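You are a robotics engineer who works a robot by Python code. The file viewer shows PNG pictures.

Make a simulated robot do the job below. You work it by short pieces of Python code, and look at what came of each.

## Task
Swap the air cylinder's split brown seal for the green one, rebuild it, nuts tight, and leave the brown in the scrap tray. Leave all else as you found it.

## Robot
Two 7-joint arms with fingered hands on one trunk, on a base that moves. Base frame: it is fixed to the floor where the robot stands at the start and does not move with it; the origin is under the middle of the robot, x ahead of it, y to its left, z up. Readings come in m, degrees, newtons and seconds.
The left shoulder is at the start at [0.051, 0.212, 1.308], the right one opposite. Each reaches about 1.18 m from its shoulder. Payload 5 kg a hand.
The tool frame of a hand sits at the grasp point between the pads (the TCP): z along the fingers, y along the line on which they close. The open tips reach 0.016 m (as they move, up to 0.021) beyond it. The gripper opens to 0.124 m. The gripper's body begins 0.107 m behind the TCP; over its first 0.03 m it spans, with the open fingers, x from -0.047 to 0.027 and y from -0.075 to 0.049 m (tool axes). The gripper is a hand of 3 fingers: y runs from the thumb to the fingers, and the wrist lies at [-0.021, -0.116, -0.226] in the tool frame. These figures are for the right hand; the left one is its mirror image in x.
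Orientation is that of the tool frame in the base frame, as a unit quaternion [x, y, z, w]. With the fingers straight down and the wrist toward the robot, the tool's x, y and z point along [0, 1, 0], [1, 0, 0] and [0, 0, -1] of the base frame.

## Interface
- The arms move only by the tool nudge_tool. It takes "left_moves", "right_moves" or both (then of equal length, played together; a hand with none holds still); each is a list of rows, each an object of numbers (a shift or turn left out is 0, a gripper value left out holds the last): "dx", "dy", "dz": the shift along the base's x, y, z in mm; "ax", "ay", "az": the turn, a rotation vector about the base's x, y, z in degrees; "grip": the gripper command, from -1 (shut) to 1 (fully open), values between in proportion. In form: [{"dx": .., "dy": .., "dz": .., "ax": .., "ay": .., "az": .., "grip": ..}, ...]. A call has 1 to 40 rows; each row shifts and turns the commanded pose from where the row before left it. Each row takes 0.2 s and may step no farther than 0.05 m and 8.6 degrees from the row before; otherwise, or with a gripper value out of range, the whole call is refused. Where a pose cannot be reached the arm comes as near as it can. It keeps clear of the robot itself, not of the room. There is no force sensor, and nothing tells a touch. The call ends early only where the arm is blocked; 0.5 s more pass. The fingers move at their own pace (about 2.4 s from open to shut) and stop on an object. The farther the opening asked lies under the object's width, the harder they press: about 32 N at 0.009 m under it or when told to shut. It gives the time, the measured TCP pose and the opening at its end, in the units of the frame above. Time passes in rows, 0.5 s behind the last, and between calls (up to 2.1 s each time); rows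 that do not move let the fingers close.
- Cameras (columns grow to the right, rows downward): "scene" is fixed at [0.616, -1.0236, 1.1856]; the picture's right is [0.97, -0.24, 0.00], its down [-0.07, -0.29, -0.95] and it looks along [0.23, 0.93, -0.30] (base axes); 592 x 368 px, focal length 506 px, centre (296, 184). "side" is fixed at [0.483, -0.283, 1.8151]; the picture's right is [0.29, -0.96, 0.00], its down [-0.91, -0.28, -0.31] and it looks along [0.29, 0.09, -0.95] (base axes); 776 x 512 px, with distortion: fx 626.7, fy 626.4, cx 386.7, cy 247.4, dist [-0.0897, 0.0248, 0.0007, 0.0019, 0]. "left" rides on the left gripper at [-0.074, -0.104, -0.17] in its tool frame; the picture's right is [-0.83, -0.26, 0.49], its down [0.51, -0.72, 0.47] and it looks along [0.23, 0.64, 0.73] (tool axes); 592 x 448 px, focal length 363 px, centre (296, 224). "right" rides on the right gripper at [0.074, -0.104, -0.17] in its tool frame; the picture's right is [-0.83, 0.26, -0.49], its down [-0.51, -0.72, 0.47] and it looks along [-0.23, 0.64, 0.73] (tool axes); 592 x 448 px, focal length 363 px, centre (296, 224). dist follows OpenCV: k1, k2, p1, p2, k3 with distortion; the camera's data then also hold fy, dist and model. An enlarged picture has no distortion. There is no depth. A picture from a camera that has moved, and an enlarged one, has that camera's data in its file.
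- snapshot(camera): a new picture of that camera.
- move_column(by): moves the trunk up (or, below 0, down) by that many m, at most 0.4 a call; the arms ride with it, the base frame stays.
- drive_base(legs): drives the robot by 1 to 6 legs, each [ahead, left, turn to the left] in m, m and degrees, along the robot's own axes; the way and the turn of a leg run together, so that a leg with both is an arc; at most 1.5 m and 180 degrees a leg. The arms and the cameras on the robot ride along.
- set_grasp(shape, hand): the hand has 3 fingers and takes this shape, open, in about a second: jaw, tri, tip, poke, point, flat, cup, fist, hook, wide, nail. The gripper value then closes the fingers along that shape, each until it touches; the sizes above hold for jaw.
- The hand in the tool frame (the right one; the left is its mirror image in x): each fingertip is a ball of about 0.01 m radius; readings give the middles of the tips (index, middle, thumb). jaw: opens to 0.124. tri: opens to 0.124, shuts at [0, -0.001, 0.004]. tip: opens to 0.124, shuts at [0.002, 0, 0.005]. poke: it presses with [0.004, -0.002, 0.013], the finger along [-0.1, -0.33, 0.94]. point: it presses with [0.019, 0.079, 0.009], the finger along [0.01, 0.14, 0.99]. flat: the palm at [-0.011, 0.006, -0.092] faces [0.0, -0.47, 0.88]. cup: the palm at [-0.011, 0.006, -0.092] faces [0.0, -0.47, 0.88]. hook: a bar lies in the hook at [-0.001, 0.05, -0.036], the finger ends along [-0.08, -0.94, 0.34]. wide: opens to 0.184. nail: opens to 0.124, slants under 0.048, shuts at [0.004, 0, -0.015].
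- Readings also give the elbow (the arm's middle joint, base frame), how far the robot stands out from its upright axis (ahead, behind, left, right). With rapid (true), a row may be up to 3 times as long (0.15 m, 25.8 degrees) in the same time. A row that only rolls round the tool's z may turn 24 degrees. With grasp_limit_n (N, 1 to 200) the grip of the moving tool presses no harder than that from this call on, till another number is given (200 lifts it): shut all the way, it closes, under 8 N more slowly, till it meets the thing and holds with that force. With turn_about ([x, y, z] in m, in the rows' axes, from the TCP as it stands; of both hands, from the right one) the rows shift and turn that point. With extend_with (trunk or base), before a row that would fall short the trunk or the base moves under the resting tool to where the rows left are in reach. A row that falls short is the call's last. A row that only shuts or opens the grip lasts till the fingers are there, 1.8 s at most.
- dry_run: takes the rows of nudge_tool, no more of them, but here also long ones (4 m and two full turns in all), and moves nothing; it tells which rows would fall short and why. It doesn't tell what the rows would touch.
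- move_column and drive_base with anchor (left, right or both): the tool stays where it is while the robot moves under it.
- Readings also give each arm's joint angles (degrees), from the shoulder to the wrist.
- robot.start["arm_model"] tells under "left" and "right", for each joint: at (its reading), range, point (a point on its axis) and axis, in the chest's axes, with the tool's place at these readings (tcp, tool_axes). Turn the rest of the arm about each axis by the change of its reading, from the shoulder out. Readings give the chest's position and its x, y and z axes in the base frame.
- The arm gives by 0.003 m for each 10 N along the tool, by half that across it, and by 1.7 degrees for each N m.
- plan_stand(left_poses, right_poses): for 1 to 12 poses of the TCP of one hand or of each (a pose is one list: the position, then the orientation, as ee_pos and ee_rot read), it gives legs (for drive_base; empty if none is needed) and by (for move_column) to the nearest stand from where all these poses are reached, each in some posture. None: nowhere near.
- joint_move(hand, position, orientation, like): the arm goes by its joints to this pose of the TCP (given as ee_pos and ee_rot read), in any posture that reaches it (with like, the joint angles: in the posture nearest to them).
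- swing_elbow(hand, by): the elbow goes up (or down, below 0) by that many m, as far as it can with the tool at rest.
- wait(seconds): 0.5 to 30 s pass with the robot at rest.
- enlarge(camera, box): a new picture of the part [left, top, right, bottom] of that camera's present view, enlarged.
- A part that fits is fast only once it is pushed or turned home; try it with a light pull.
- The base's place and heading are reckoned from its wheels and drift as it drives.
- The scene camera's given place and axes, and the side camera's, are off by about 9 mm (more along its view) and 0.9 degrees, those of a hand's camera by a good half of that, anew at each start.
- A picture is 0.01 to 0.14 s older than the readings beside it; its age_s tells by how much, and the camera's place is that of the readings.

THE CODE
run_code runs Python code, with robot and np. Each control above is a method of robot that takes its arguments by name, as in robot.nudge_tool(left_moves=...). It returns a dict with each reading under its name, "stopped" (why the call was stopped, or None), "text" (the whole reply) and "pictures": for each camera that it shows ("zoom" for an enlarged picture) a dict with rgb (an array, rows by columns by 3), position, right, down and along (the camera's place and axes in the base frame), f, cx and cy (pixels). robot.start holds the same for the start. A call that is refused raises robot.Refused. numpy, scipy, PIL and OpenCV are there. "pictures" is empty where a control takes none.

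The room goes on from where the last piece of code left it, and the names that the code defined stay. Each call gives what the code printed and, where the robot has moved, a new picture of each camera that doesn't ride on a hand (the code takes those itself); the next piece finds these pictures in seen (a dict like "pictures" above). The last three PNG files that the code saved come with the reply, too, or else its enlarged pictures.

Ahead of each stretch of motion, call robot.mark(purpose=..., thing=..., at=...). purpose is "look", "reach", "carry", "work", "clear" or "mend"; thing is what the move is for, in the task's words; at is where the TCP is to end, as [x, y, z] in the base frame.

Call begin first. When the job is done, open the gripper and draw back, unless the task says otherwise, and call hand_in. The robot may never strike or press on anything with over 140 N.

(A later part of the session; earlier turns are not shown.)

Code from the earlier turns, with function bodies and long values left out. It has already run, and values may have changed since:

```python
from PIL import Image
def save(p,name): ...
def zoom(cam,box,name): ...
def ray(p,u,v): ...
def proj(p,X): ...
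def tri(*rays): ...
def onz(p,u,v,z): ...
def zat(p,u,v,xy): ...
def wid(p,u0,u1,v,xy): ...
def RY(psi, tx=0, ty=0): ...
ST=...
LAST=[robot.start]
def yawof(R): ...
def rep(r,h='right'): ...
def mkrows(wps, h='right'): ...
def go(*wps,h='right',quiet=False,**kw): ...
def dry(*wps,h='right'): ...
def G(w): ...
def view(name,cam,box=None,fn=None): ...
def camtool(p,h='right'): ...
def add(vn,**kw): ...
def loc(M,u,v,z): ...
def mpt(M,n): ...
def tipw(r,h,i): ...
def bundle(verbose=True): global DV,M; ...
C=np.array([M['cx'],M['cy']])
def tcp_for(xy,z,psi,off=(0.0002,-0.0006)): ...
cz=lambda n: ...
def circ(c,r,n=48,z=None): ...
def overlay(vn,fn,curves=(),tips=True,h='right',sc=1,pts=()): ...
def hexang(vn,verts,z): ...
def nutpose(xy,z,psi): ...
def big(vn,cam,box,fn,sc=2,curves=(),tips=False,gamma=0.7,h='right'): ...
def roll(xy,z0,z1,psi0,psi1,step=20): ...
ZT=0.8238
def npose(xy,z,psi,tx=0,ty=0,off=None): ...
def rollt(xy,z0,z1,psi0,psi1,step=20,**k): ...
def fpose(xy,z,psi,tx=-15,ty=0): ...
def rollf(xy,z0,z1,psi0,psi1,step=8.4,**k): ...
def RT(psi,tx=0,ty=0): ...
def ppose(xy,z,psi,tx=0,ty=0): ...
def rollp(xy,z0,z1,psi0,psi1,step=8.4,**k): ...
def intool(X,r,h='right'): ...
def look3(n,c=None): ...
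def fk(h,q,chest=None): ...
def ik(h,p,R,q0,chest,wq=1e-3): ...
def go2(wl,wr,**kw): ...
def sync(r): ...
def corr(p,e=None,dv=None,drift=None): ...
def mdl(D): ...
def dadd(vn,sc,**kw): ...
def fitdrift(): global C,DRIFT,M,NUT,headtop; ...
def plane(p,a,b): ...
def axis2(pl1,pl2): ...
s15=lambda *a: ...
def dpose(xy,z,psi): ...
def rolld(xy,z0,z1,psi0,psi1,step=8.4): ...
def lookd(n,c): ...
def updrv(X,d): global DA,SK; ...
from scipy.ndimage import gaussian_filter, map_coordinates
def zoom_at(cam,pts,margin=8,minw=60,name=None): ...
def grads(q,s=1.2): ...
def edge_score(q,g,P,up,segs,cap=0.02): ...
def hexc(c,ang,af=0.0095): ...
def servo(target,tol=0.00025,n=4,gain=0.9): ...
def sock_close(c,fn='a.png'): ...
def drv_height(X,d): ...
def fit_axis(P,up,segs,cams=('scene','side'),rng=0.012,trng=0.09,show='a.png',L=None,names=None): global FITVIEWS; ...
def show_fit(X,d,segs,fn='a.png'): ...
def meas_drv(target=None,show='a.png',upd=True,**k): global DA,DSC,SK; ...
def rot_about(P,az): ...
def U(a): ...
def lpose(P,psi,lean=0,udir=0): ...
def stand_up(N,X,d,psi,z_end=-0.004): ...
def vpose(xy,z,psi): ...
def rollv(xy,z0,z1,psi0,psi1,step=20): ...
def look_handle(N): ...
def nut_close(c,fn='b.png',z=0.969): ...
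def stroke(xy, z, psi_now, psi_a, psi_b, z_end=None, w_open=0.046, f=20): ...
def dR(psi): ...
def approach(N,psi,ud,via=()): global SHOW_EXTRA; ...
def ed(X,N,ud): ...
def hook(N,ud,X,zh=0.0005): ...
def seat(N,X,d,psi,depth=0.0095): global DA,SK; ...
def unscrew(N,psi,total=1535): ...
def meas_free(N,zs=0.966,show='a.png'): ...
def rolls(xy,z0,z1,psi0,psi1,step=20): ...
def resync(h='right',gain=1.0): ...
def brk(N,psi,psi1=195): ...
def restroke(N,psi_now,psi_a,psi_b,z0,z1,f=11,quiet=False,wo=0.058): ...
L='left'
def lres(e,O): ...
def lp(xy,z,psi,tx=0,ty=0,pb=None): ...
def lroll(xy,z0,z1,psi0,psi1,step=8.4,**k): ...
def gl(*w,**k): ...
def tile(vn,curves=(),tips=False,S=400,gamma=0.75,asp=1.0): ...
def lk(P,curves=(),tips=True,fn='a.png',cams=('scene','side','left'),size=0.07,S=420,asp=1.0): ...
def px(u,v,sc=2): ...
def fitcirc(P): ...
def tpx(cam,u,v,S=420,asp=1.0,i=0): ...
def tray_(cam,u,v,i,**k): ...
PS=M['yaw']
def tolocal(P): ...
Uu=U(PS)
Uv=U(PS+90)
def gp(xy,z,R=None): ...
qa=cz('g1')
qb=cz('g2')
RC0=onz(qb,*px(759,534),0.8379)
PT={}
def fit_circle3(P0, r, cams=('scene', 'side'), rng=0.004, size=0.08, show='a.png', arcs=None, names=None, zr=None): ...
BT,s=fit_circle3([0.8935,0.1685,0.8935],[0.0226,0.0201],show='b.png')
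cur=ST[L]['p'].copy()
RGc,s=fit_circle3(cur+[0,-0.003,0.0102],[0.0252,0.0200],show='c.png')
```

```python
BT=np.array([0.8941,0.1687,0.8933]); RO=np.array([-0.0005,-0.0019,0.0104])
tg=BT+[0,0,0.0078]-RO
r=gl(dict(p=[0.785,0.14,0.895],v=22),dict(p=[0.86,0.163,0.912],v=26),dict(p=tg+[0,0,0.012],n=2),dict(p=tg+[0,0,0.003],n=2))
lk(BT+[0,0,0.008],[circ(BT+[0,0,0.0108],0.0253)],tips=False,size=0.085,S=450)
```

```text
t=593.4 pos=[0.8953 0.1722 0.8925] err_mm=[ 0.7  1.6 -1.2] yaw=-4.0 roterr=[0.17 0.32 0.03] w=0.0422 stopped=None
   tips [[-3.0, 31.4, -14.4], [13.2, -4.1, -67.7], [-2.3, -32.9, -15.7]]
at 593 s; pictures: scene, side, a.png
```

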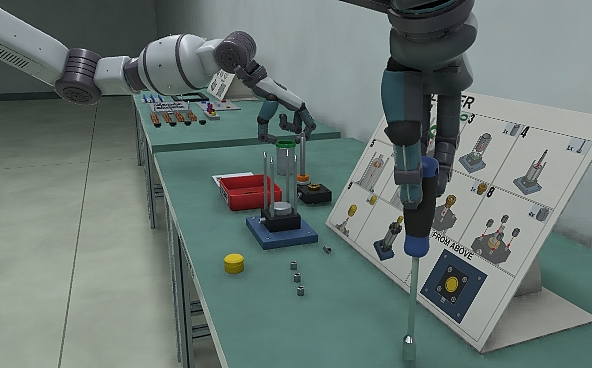

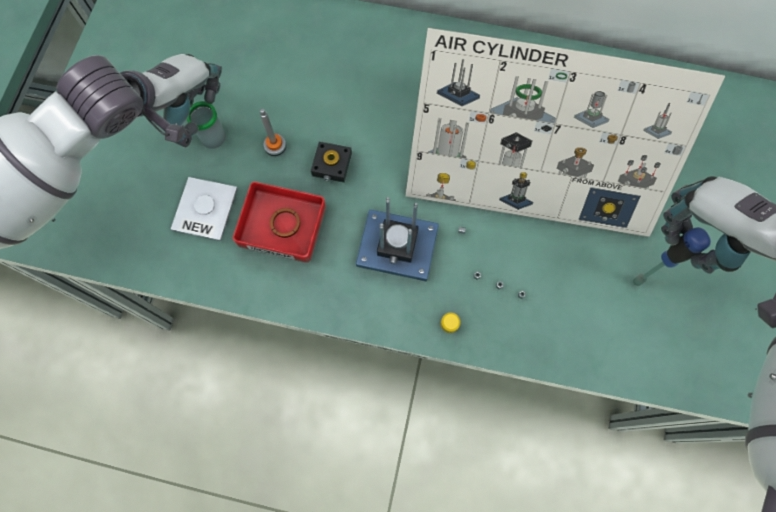

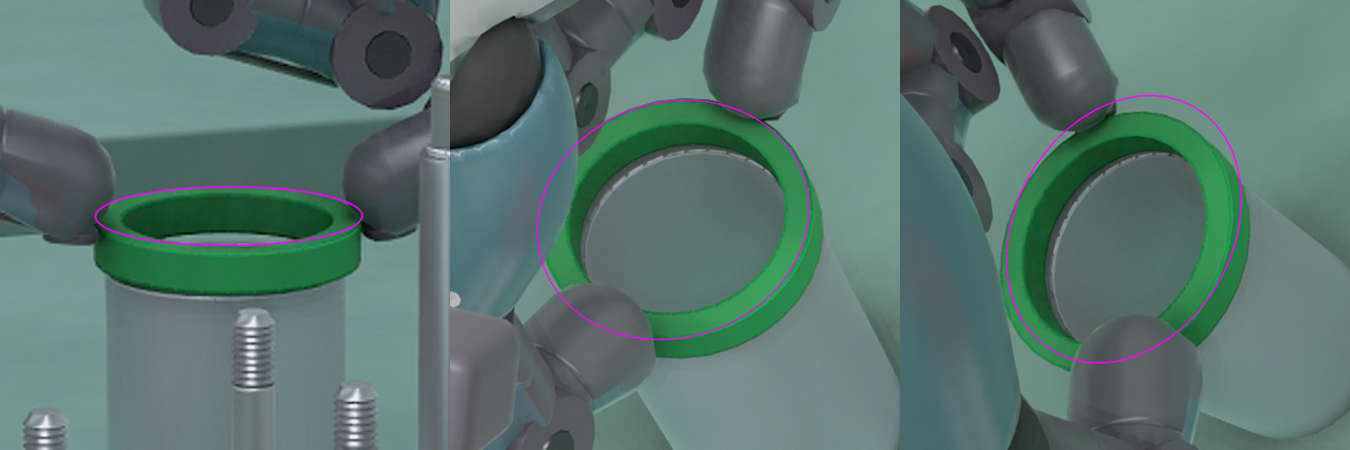

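```python
r=gl(dict(d=[0,0,-0.0021],n=2),dict(g=G(0.049)),quiet=True)
RG=RT(PS,0,-50); PBG=np.array([-0.0005,-0.001,0.0045])
robot.mark(purpose='reach',thing='green seal',at=gp(BT,0.896)['p'].tolist())
r=gl(dict(d=[0,0,0.012],n=2),dict(**gp(BT+[0,0.002,0],0.935),g=1),quiet=True)
r=robot.set_grasp(shape='tip',hand='left'); ST[L]['g']=1
r=gl(dict(**gp(BT+[0,0.002,0],0.912),g=G(0.064),n=6),dict(**gp(BT+[0,0.002,0],0.8955),n=2))
lk(BT+[0,0,0.008],[circ(BT+[0,0,0.0078],0.0253),np.array([BT+[0,0,0.004]-Uu*0.05,BT+[0,0,0.004]+Uu*0.05])],tips=False,size=0.115,S=450)
```

```text
t=600.1 pos=[0.8957 0.1754 0.8972] err_mm=[ 0.9353  0.8581 -0.8095] yaw=4.9 roterr=[ 0.2   0.24 -0.15] w=0.0642 stopped=None
   tips [[0.5, 41.1, 4.7], [13.7, -4.9, -56.4], [-0.2, -43.4, 4.1]]
at 600 s; pictures: scene, side, a.png
```

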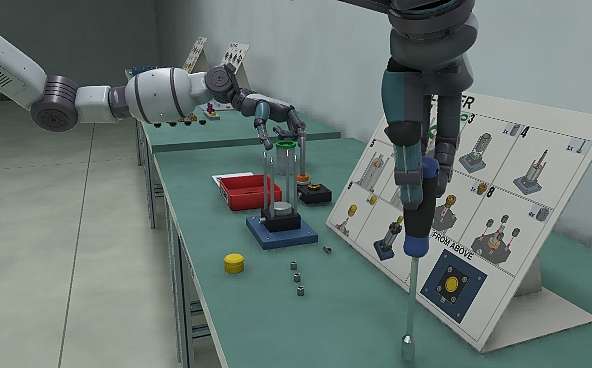

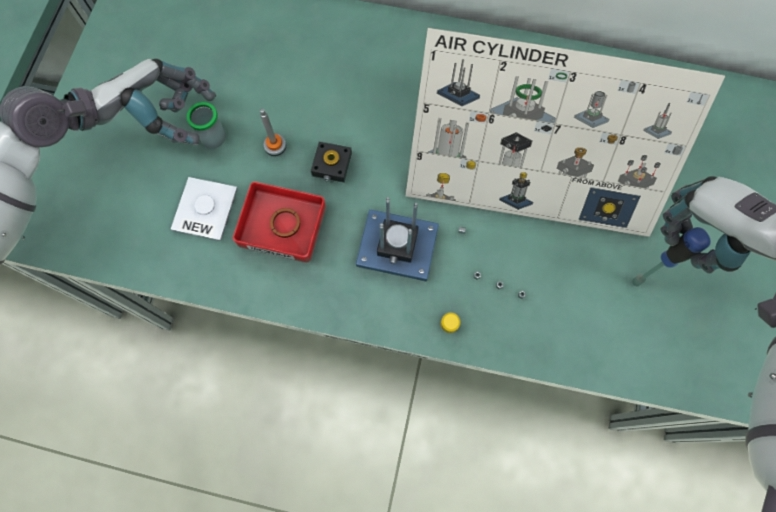

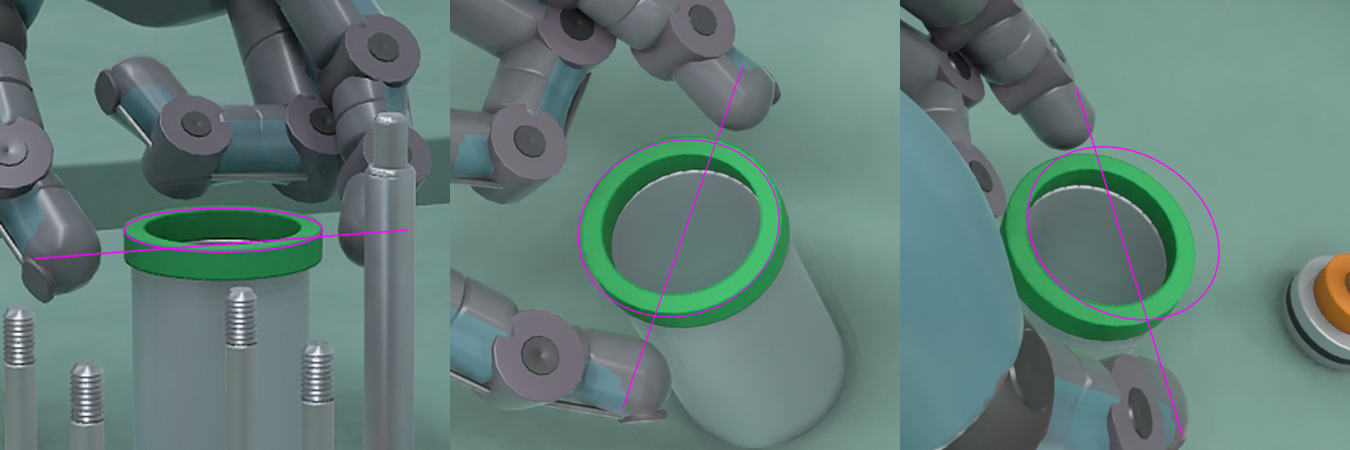

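```python
robot.mark(purpose='carry',thing='green seal',at=gp(C,0.873)['p'].tolist())
r=gl(dict(d=[0,0,-0.001]),dict(g=-1),dict(d=[0,0,0.003]),dict(d=[0,0,0.02],n=2),grasp_limit_n=8)
lk(BT+[0,0,0.03],[],tips=False,size=0.10,S=450)
```

```text
t=602.2 pos=[0.8943 0.1755 0.9187] err_mm=[-0.4647  0.9581 -1.3095] yaw=4.9 roterr=[ 0.2   0.24 -0.15] w=0.0441 stopped=None
   tips [[-1.6, 30.4, 4.8], [13.3, -4.7, -67.1], [-1.0, -35.1, 4.3]]
at 602 s; pictures: scene, side, a.png
```

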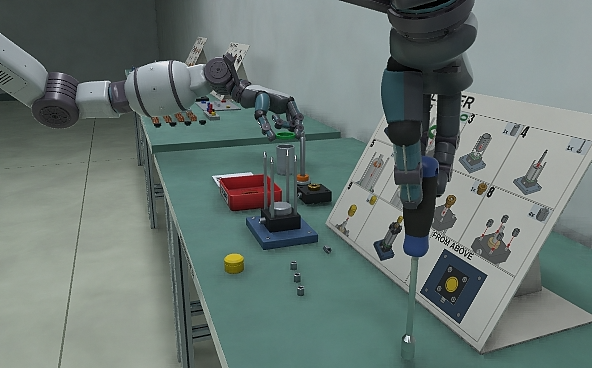

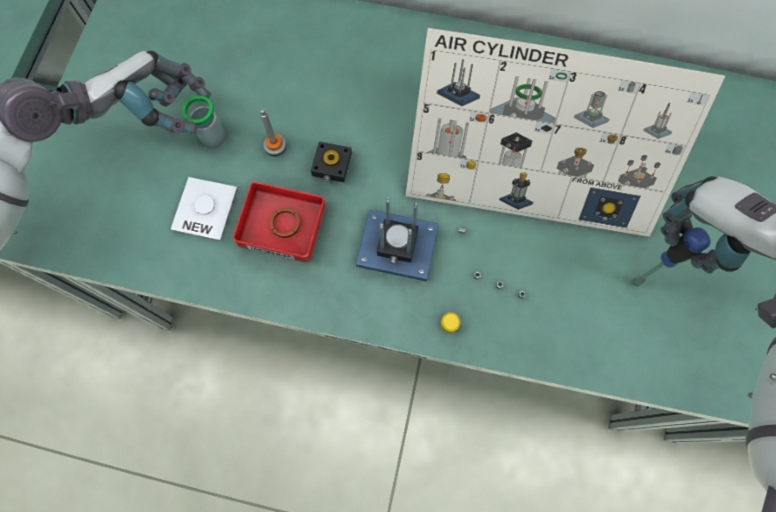

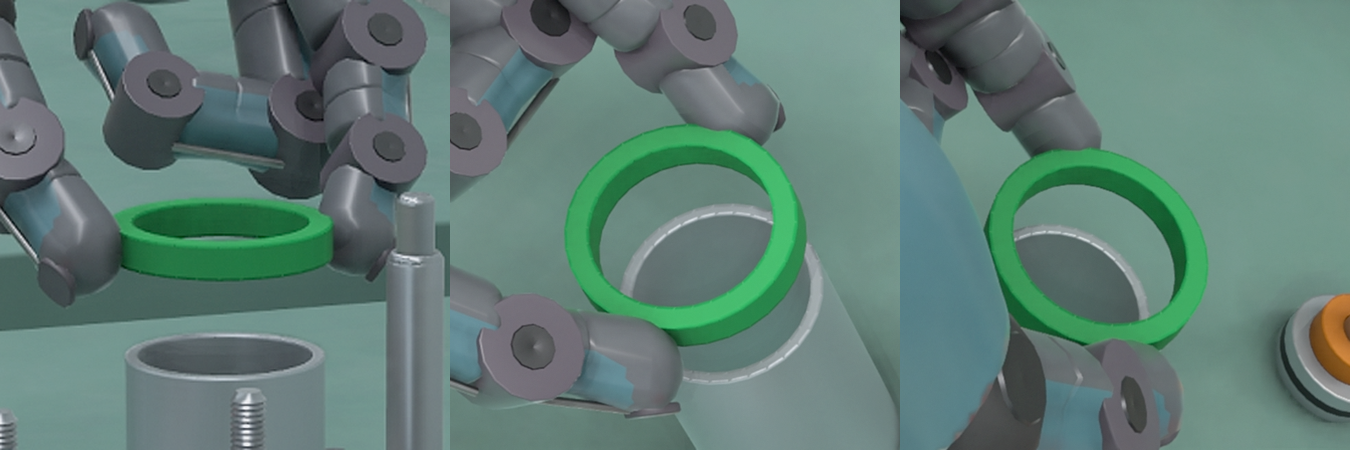

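```python
r=gl(dict(**gp([0.855,0.13],0.985),v=28),dict(**gp([0.802,-0.17],0.995)),dict(**gp([C[0],C[1]+0.001],0.99),n=2),dict(**gp([C[0],C[1]+0.001],0.981),n=2))
def ring_meas(show='a.png',off=0.005):
    cb=ST[L]['p']+ST[L]['R'].apply(PBG)
    X,s=fit_circle3(cb+[0,0,off],[0.0251,0.0201],show=show,size=0.085); print('ring top (u,v,z)',(tolocal(X)*1000).round(2),s,'hand',(tolocal(cb)*1000).round(2)); return X
X=ring_meas()
```

```text
t=606.0 pos=[ 0.7983 -0.1999  0.9845] err_mm=[0.7988 1.9794 0.9905] yaw=4.9 roterr=[ 0.2   0.24 -0.15] w=0.0443 stopped=None
   tips [[-1.6, 30.4, 4.8], [13.2, -4.4, -70.0], [-1.0, -35.1, 4.3]]
ring top (u,v,z) [  1.47   2.77 988.11] 6.05 hand [  0.09   1.   981.  ]
at 606 s; pictures: scene, side, a.png
```

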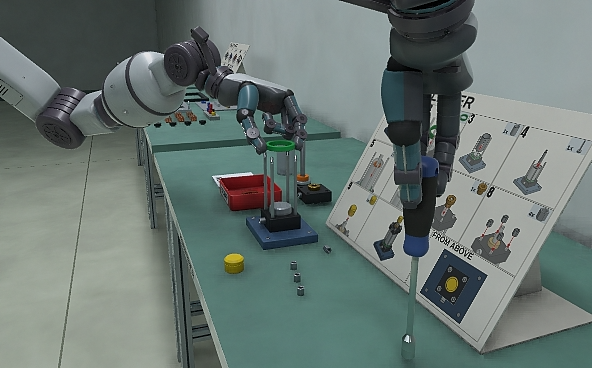

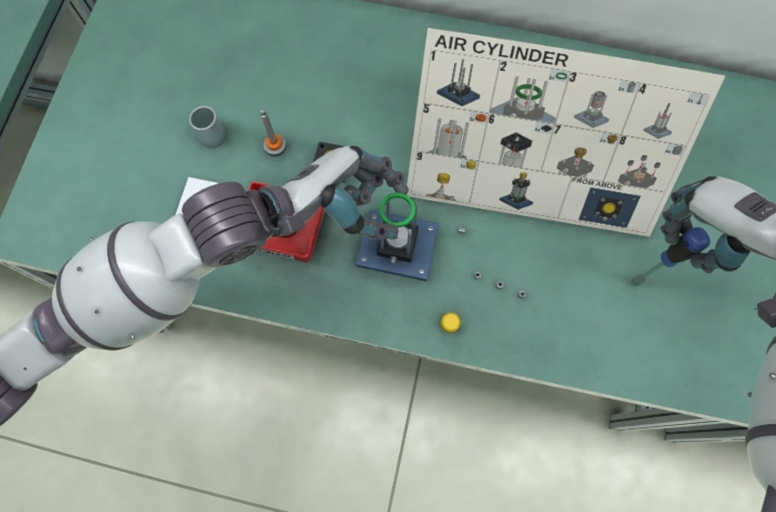

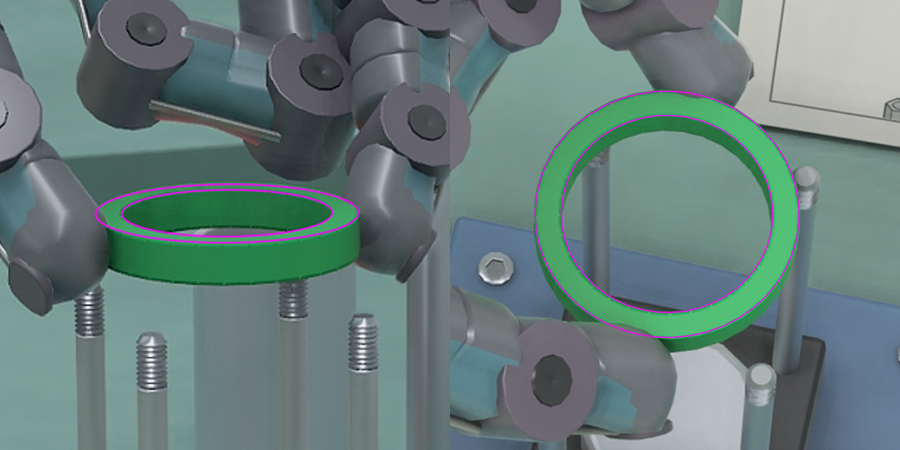

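```python
print(LAST[0]['left_elbow'])
r=gl(dict(d=np.r_[C[:2]-X[:2],-0.004]),dict(d=[0,0,-0.022],n=3),quiet=True); X=ring_meas(off=0.007)
if np.linalg.norm(X[:2]-C[:2])<0.0016:
    r=gl(dict(d=np.r_[C[:2]-X[:2],-0.008]),dict(d=[0,0,-0.03],n=3),quiet=True); X=ring_meas(off=0.007)
if np.linalg.norm(X[:2]-C[:2])<0.0016:
    r=gl(dict(d=np.r_[C[:2]-X[:2],-0.008]),dict(d=[0,0,0.888-X[2]+0.008],n=3),quiet=True); X=ring_meas(off=0.007)
```

```text
[0.38, 0.2776, 0.9648]
ring top (u,v,z) [ -0.81  -1.6  961.33] 6.08 hand [ -1.38  -1.77 955.  ]
at 607 s; pictures: scene, side, a.png
```

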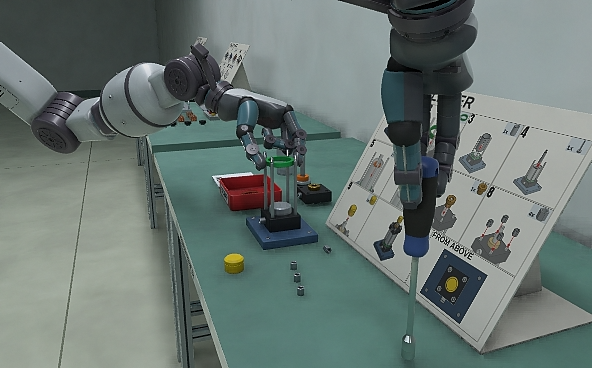

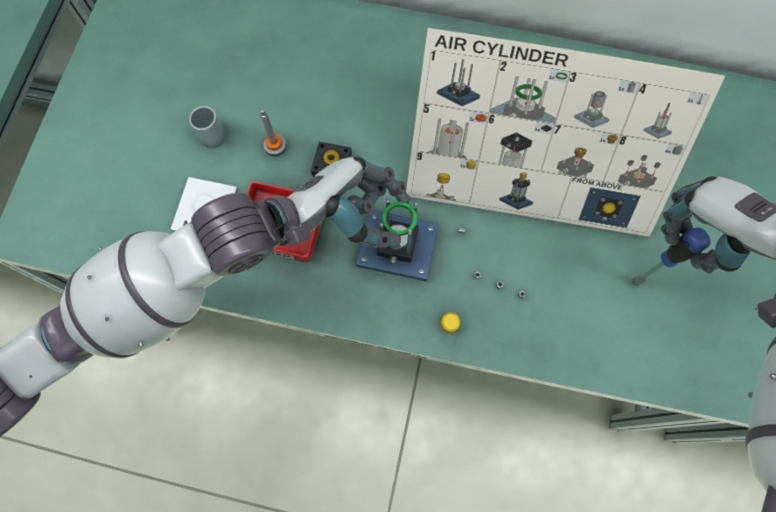

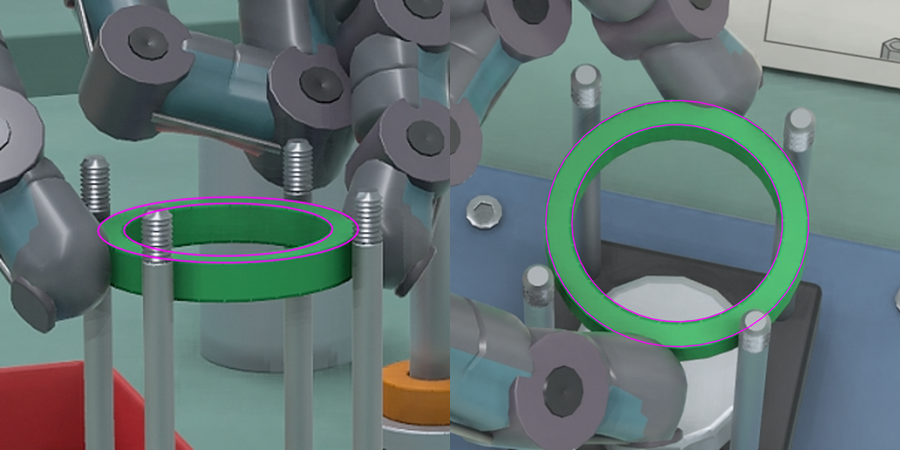

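```python
r=gl(dict(d=np.r_[0.8*(C[:2]-X[:2]),-0.006]),dict(d=[0,0,-0.032],n=3),quiet=True); X=ring_meas(off=0.007)
if np.linalg.norm(X[:2]-C[:2])<0.0019:
    r=gl(dict(d=np.r_[0.7*(C[:2]-X[:2]),-0.006]),dict(d=[0,0,0.8875-X[2]+0.006],n=3),quiet=True); X=ring_meas(off=0.007)
```

```text
ring top (u,v,z) [ -0.05  -0.33 921.89] 5.63 hand [ -0.74  -0.49 917.  ]
ring top (u,v,z) [ -0.51   0.61 887.17] 5.63 hand [ -0.7   -0.26 882.61]
at 610 s; pictures: scene, side, a.png
```

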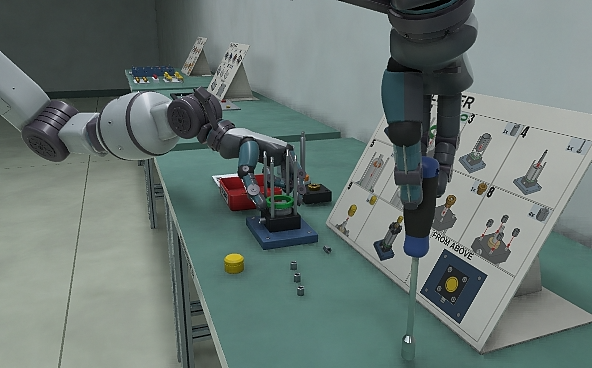

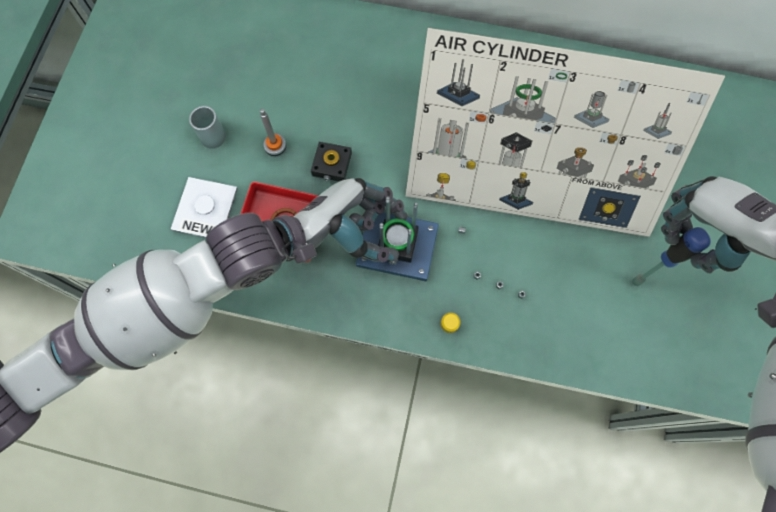

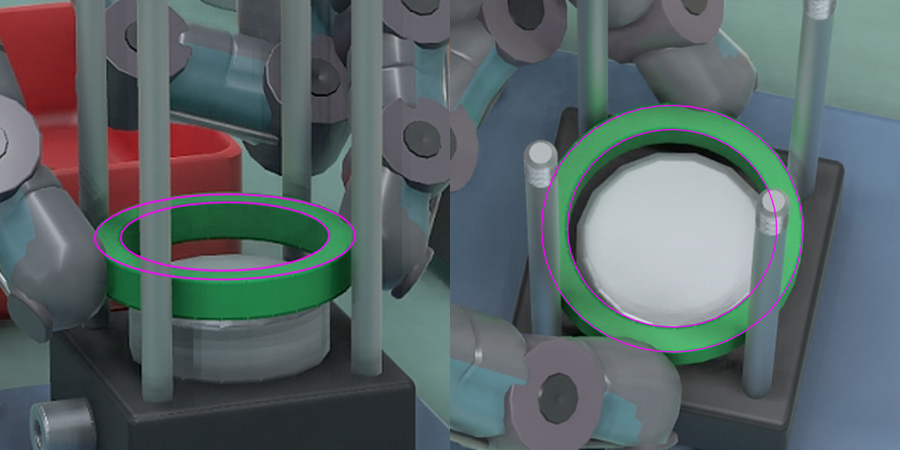

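```python
r=gl(dict(d=np.r_[0.8*(C[:2]-X[:2]),-0.0015]),dict(d=[0,0,-0.009],n=4)); X=ring_meas(off=0.005)
```

```text
t=611.0 pos=[ 0.7972 -0.2033  0.8745] err_mm=[-0.0777  0.355  -0.1206] yaw=4.9 roterr=[ 0.27  0.17 -0.11] w=0.0443 stopped=None
   tips [[-1.6, 30.4, 4.8], [13.2, -4.4, -70.0], [-1.0, -35.1, 4.3]]
ring top (u,v,z) [  0.63  -0.39 878.33] 5.22 hand [ -0.29  -0.75 872.11]
at 611 s; pictures: scene, side, a.png
```

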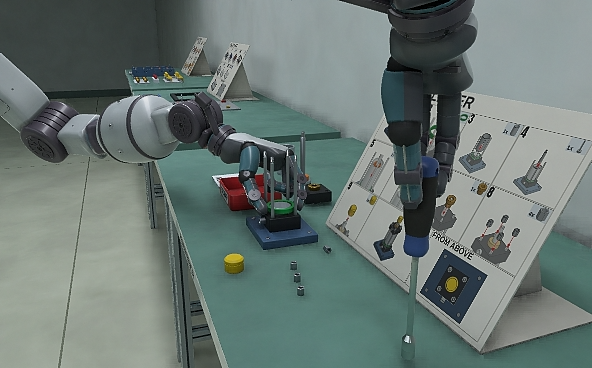

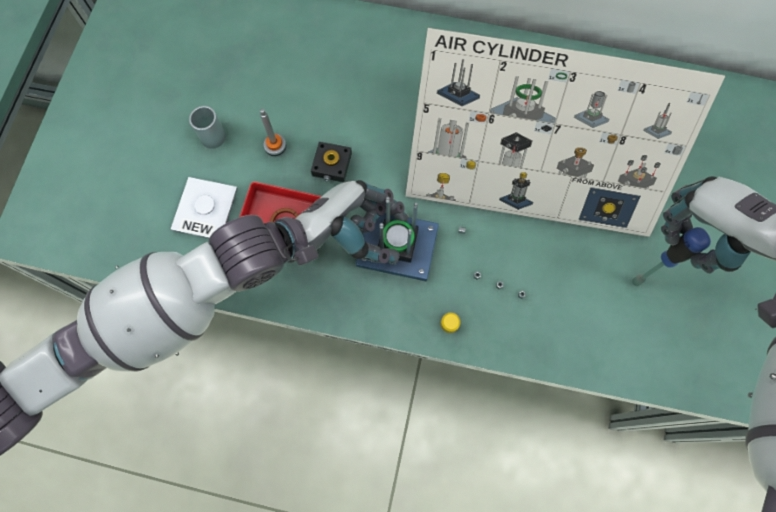

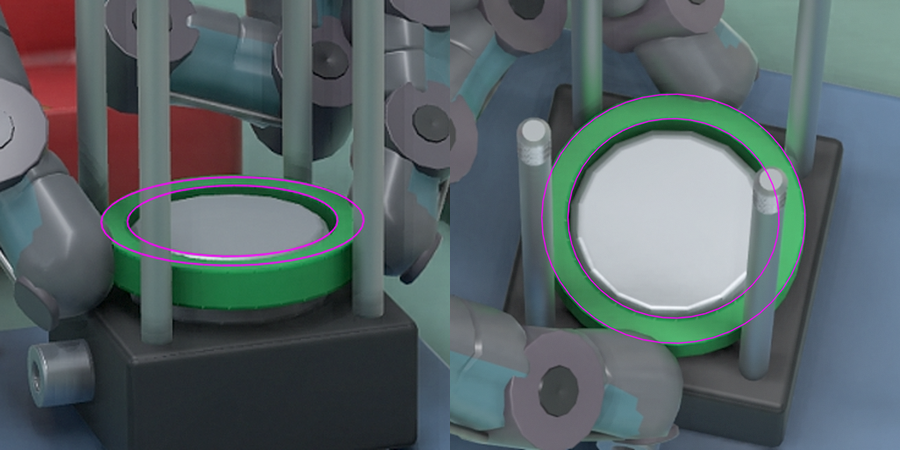

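```python
robot.mark(purpose='clear',thing='green seal',at=gp(C,0.99)['p'].tolist())
r=gl(dict(d=[0,0,-0.0018]),dict(g=G(0.066)),dict(d=[0,0,0.025],n=2))
X,s=fit_circle3([C[0],C[1],0.8725],[0.0251,0.0201],size=0.085); print((tolocal(X)*1000).round(2),s)
```

```text
t=613.2 pos=[ 0.7981 -0.2023  0.8979] err_mm=[0.8223 1.355  0.0794] yaw=4.9 roterr=[ 0.27  0.17 -0.11] w=0.0667 stopped=None
   tips [[0.4, 43.3, 4.4], [13.2, -3.8, -57.4], [-0.1, -44.2, 2.9]]
[ -0.99   0.2  876.06] 4.67
at 613 s; pictures: scene, side, a.png
```

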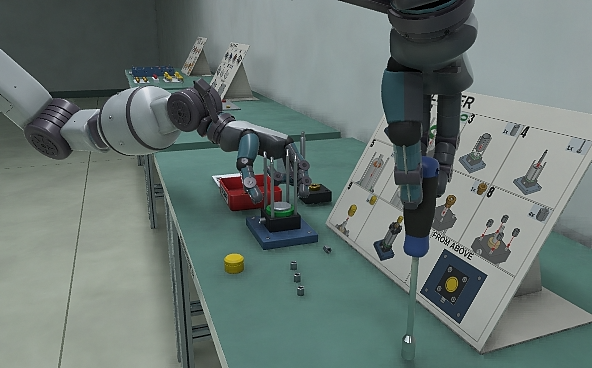

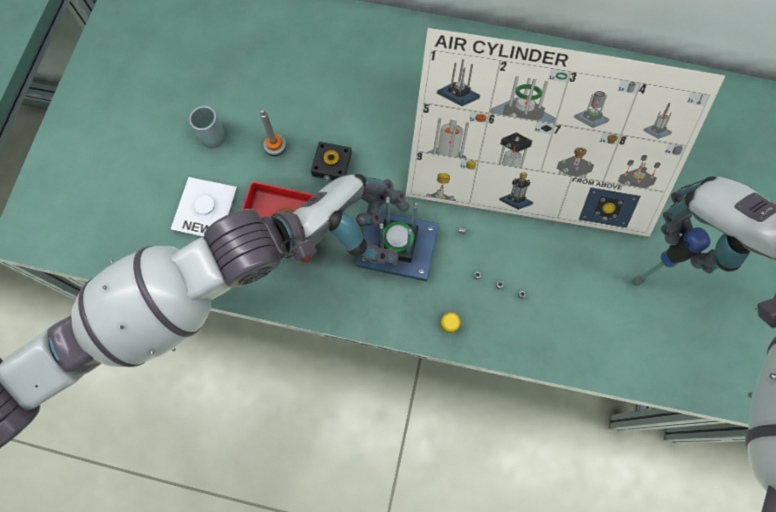

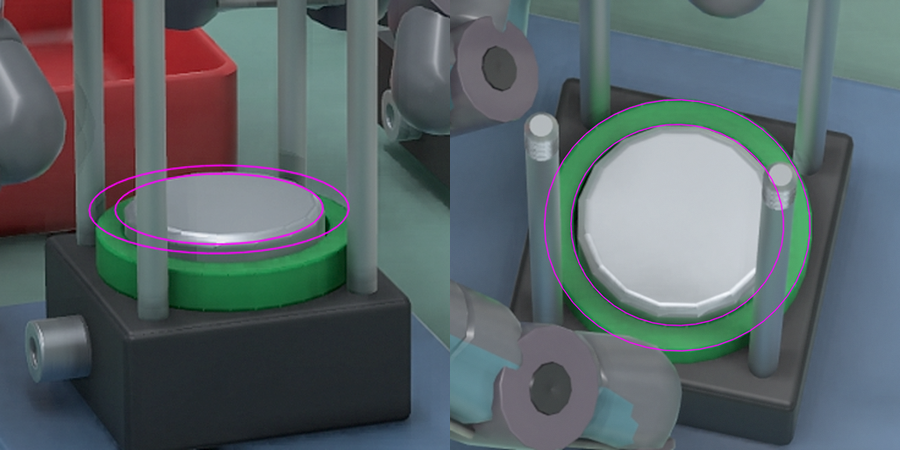

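```python
big('c3','scene',[250,195,320,239],'b.png',sc=2,gamma=0.65)
BT,s=fit_circle3(BT,[0.0226,0.0201],show=None); print(BT,s); BT[0]-=0.0005
robot.mark(purpose='reach',thing='barrel',at=gp(BT,0.879)['p'].tolist())
r=gl(dict(**gp([C[0],C[1]+0.001],0.99),v=30),dict(**gp([0.81,-0.12],1.0)),dict(**gp([0.86,0.13],0.985)),dict(**gp(BT+[0,0.001,0],0.925),g=G(0.060)),dict(**gp(BT+[0,0.001,0],0.879),n=3))
lk(BT+[0,0,-0.012],[circ(BT,0.0227),np.array([BT-[0,0,0.013]-Uu*0.05,BT-[0,0,0.013]+Uu*0.05])],tips=False,size=0.115,S=450)
```

```text
[0.8957 0.1699 0.8906] 4.14
t=617.8 pos=[0.8963 0.1764 0.8807] err_mm=[ 0.4798  1.6358 -0.8095] yaw=4.9 roterr=[ 0.2   0.24 -0.15] w=0.0602 stopped=None
   tips [[0.6, 39.8, 4.4], [13.2, -3.8, -57.4], [0.5, -41.4, 4.2]]
at 618 s; pictures: scene, side, b.png, a.png
```

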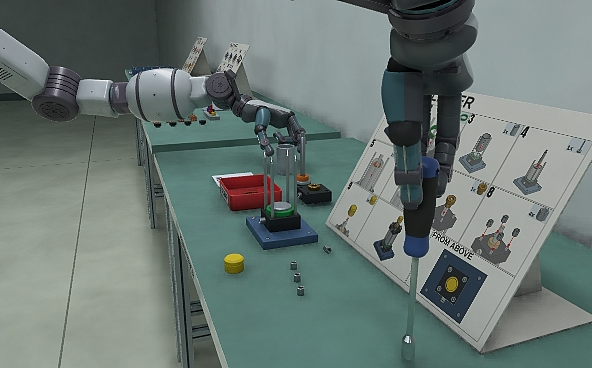

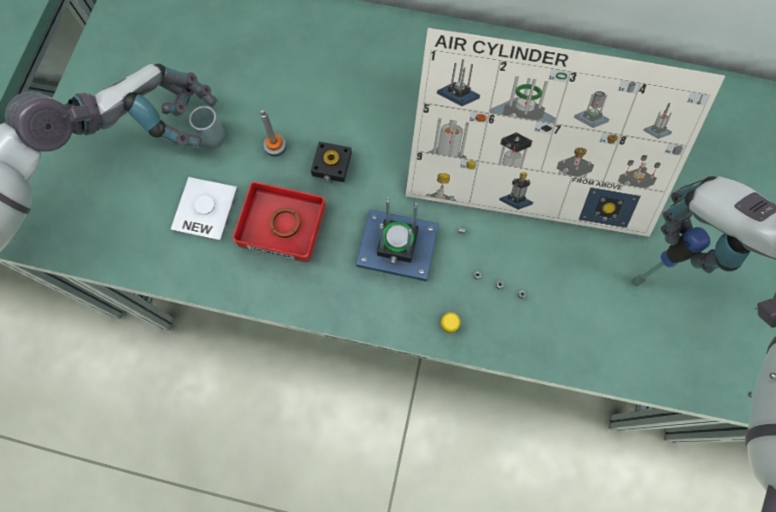

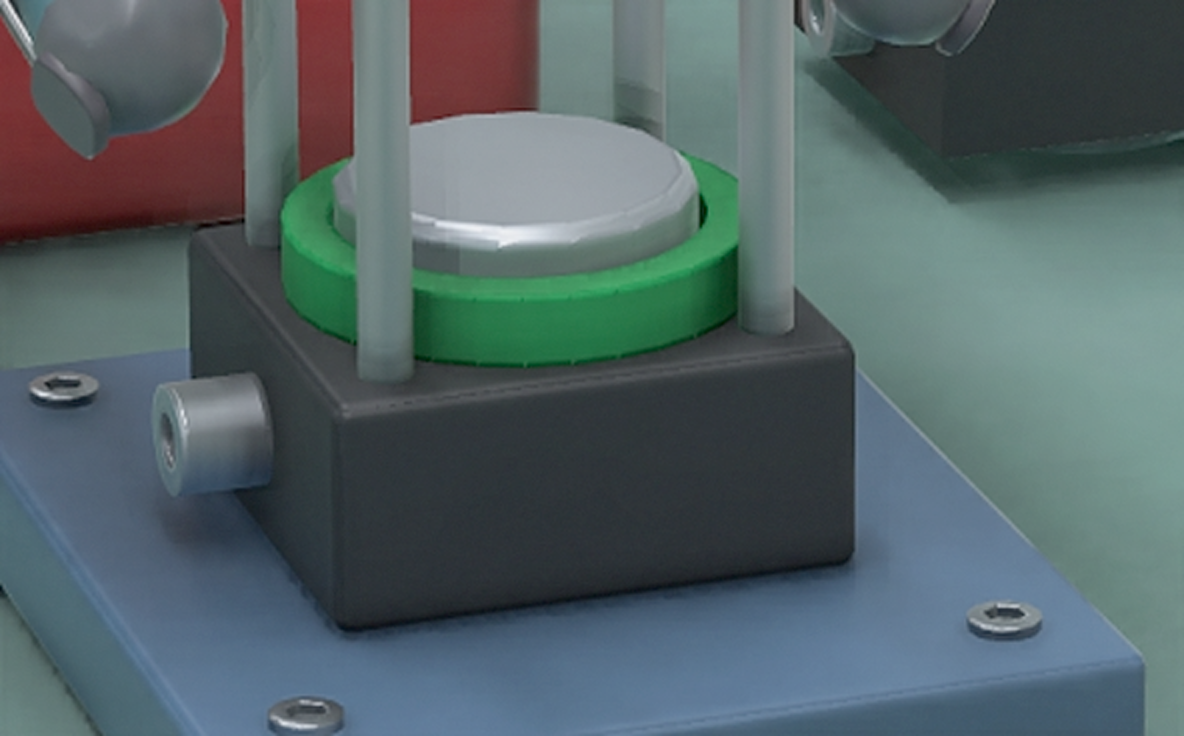

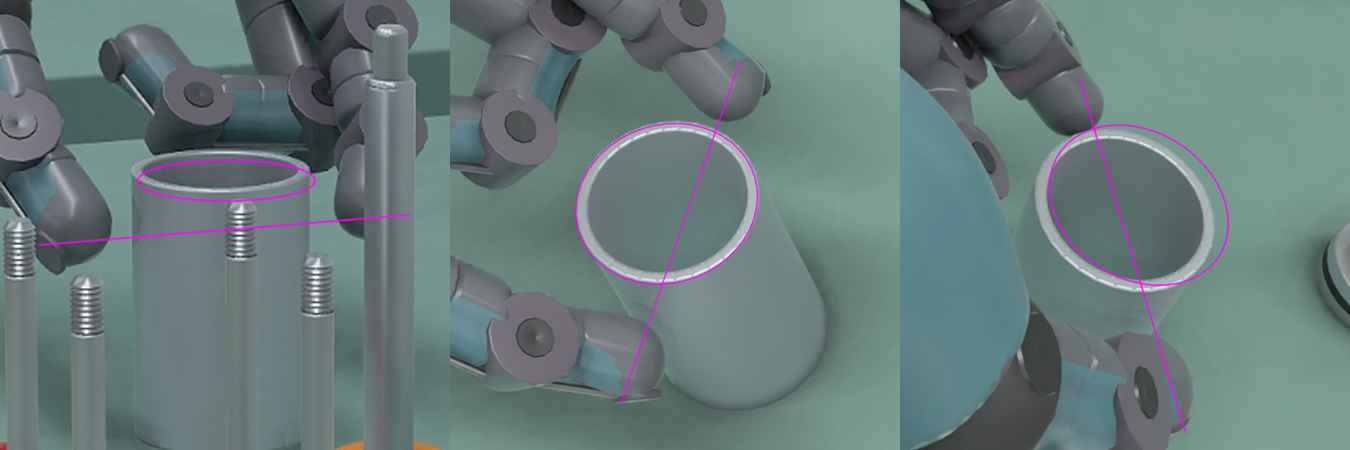

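```python
robot.mark(purpose='carry',thing='barrel',at=gp(C,0.927)['p'].tolist())
r=gl(dict(d=[-0.001,-0.0006,0]),dict(g=-1),dict(d=[0,0,0.004]),dict(d=[0,0,0.03],n=2),dict(**gp([0.855,0.135],1.0),v=28),dict(**gp([0.81,-0.10],1.045)),dict(**gp([C[0],C[1]],1.045),v=25),dict(**gp([C[0],C[1]],1.033),n=2),grasp_limit_n=9)
def barrel_meas(show='a.png'):
    cb=ST[L]['p']+ST[L]['R'].apply(PBG)
    T,s=fit_circle3(cb+[0,0,0.0155],[0.0226,0.0201],show=None,size=0.07)
    X,d,sc=fit_axis(T-[0,0,0.0693],[0,0,1],[(0.002,0.045,0.0227,1.0)],show=None,rng=0.004,trng=0.06)
    B=X+d*0; print('top',(tolocal(T)*1000).round(2),s,'bottom',(tolocal(B)*1000).round(2),'lean',np.degrees([d@Uu,d@Uv]).round(2),sc,'hand',(tolocal(cb)*1000).round(2))
    if show:
        vs=[zoom_at(cam,[T,B],margin=22,name='k_'+cam) for cam in('scene','side')]
        Image.fromarray(np.hstack([tile(v,[circ(T,0.0227),circ(B,0.0227)],S=480) for v in vs])).save(show)
    return T,B
T,B=barrel_meas()
```

```text
t=623.4 pos=[ 0.7989 -0.2029  1.0345] err_mm=[ 1.3988 -0.0206 -1.0095] yaw=4.9 roterr=[ 0.2   0.24 -0.15] w=0.0393 stopped=None
   tips [[-0.7, 28.2, 4.8], [12.5, -2.2, -71.4], [-0.1, -33.8, 2.9]]
top [  -0.29   -0.76 1044.83] 6.22 bottom [  0.33  -0.6  975.53] lean [-0.29 -0.16] [2.55, 2.17] hand [   0.    0. 1033.]
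at 623 s; pictures: scene, side, a.png
```

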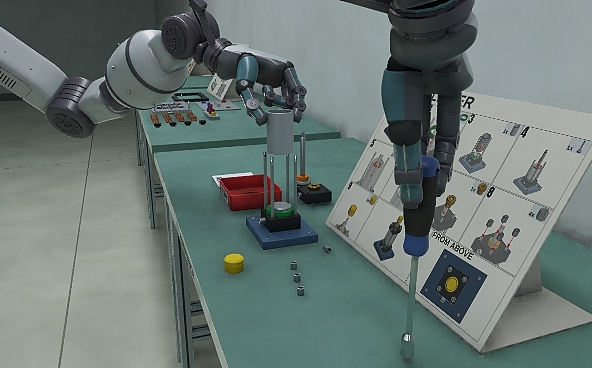

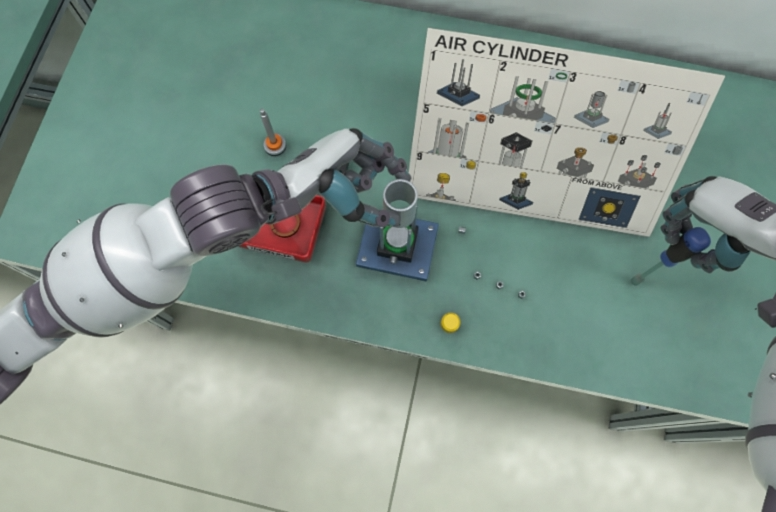

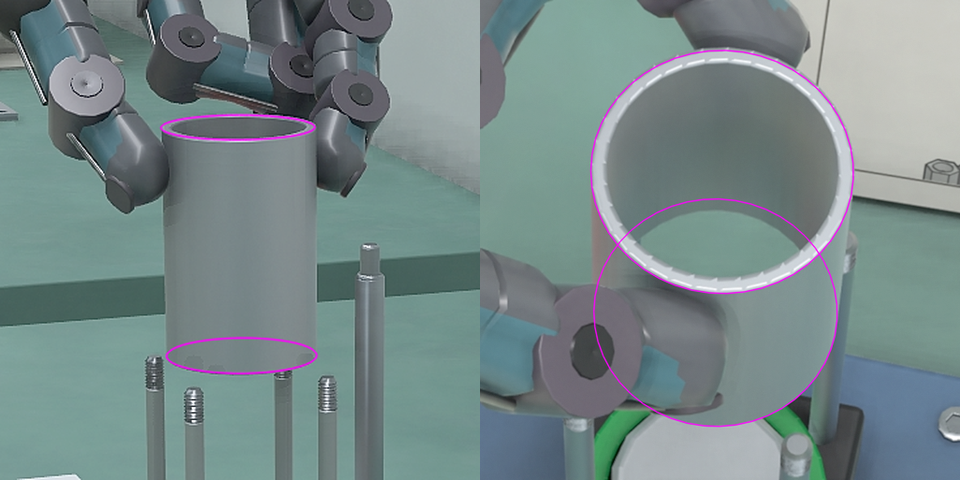

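```python
r=gl(dict(d=np.r_[0.7*(C[:2]-B[:2]),-0.008]),dict(d=[0,0,0.880-B[2]+0.008+0.008],v=22),dict(d=[0,0,-0.008],n=2),quiet=True)
def barrel_meas2(show='a.png'):
    cb=ST[L]['p']+ST[L]['R'].apply(PBG)
    T,s=fit_circle3(cb+[0,0,0.0118],[0.0226,0.0201],show=None,size=0.07)
    B=T-[0,0,0.0693]+Uu*0.0004+Uv*0.0002; print('top',(tolocal(T)*1000).round(2),s,'hand',(tolocal(cb)*1000).round(2))
    vs=[zoom_at(cam,[T,B],margin=20,name='k_'+cam) for cam in('scene','side')]
    Image.fromarray(np.hstack([tile(v,[circ(T,0.0227),circ(B,0.0227)],S=560) for v in vs])).save(show)
    return T,B
T,B=barrel_meas2()
```

```text
top [ -0.76  -0.54 948.93] 6.01 hand [ -0.23   0.42 937.47]
at 625 s; pictures: scene, side, a.png
```

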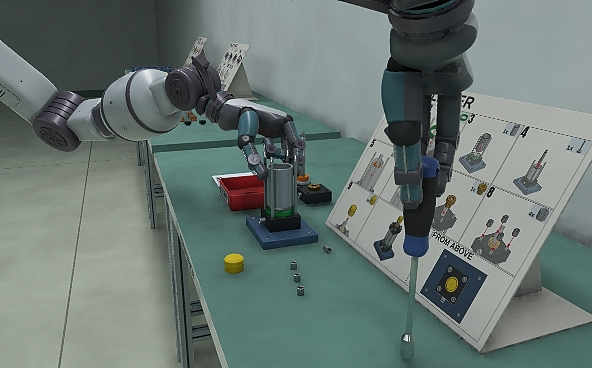

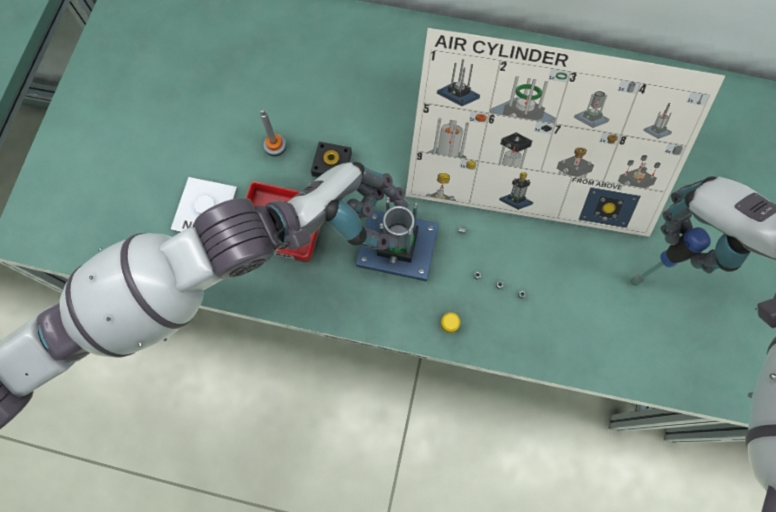

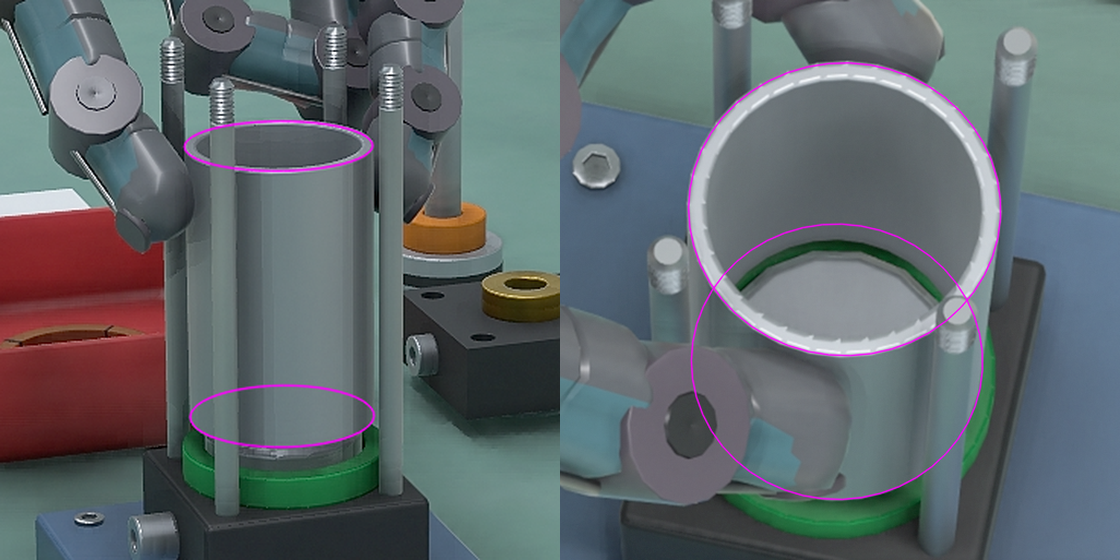

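```python
r=gl(dict(d=np.r_[0.8*(C[:2]-B[:2]),-0.0015]),dict(d=[0,0,0.9414-T[2]+0.0015-0.001],n=4)); T,B=barrel_meas2()
```

```text
t=626.3 pos=[ 0.7972 -0.2026  0.9313] err_mm=[-0.298  -0.4129 -0.1429] yaw=4.9 roterr=[ 0.17  0.06 -0.15] w=0.0367 stopped=None
   tips [[-0.7, 28.2, 4.8], [12.5, -2.2, -71.4], [0.5, -32.5, 3.5]]
top [ -0.02  -1.42 941.96] 5.9 hand [  0.06   0.69 928.93]
at 626 s; pictures: scene, side, a.png
```

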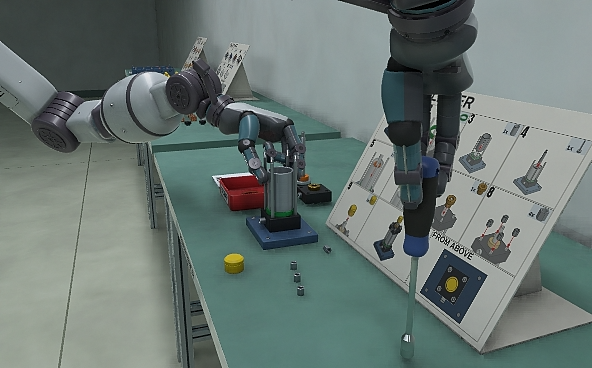

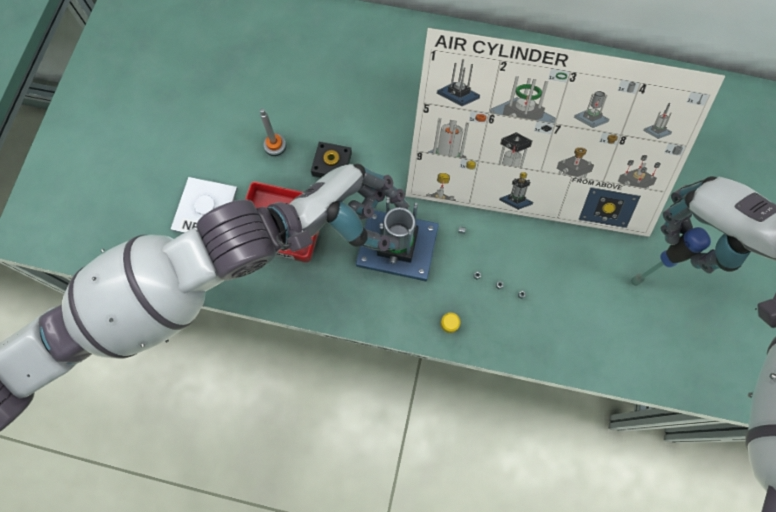

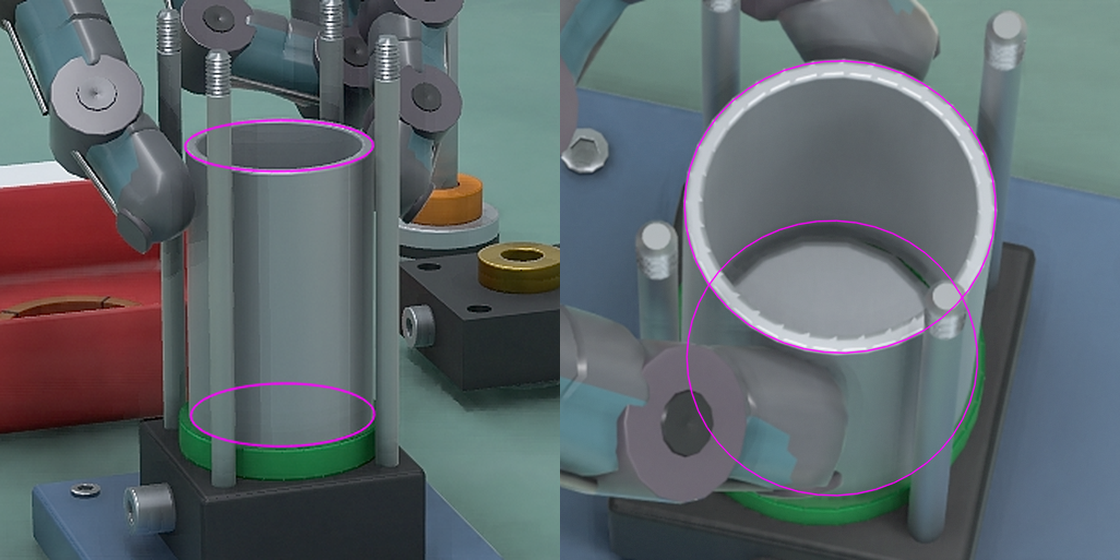

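```python
robot.mark(purpose='clear',thing='barrel',at=gp(C,1.0)['p'].tolist())
r=gl(dict(g=G(0.062)),dict(**gp(C,0.995),v=24),quiet=True)
T,s=fit_circle3([C[0],C[1],0.9414],[0.0226,0.0201],show='b.png',size=0.07); print((tolocal(T)*1000).round(2),s)
RSEG=[(0.03,0.112,0.00595,1.0)]
PX,pd,sc=fit_axis([0.906,0.051,ZT],[0,0,1],RSEG,show='c.png',rng=0.005,trng=0.02); print(PX,pd,sc)
```

```text
[ -0.17  -0.65 941.4 ] 5.35
[0.9068 0.0517 0.8238] [-0.0044 -0.001   1.    ] [2.82, 3.05]
at 629 s; pictures: scene, side, b.png, c.png
```

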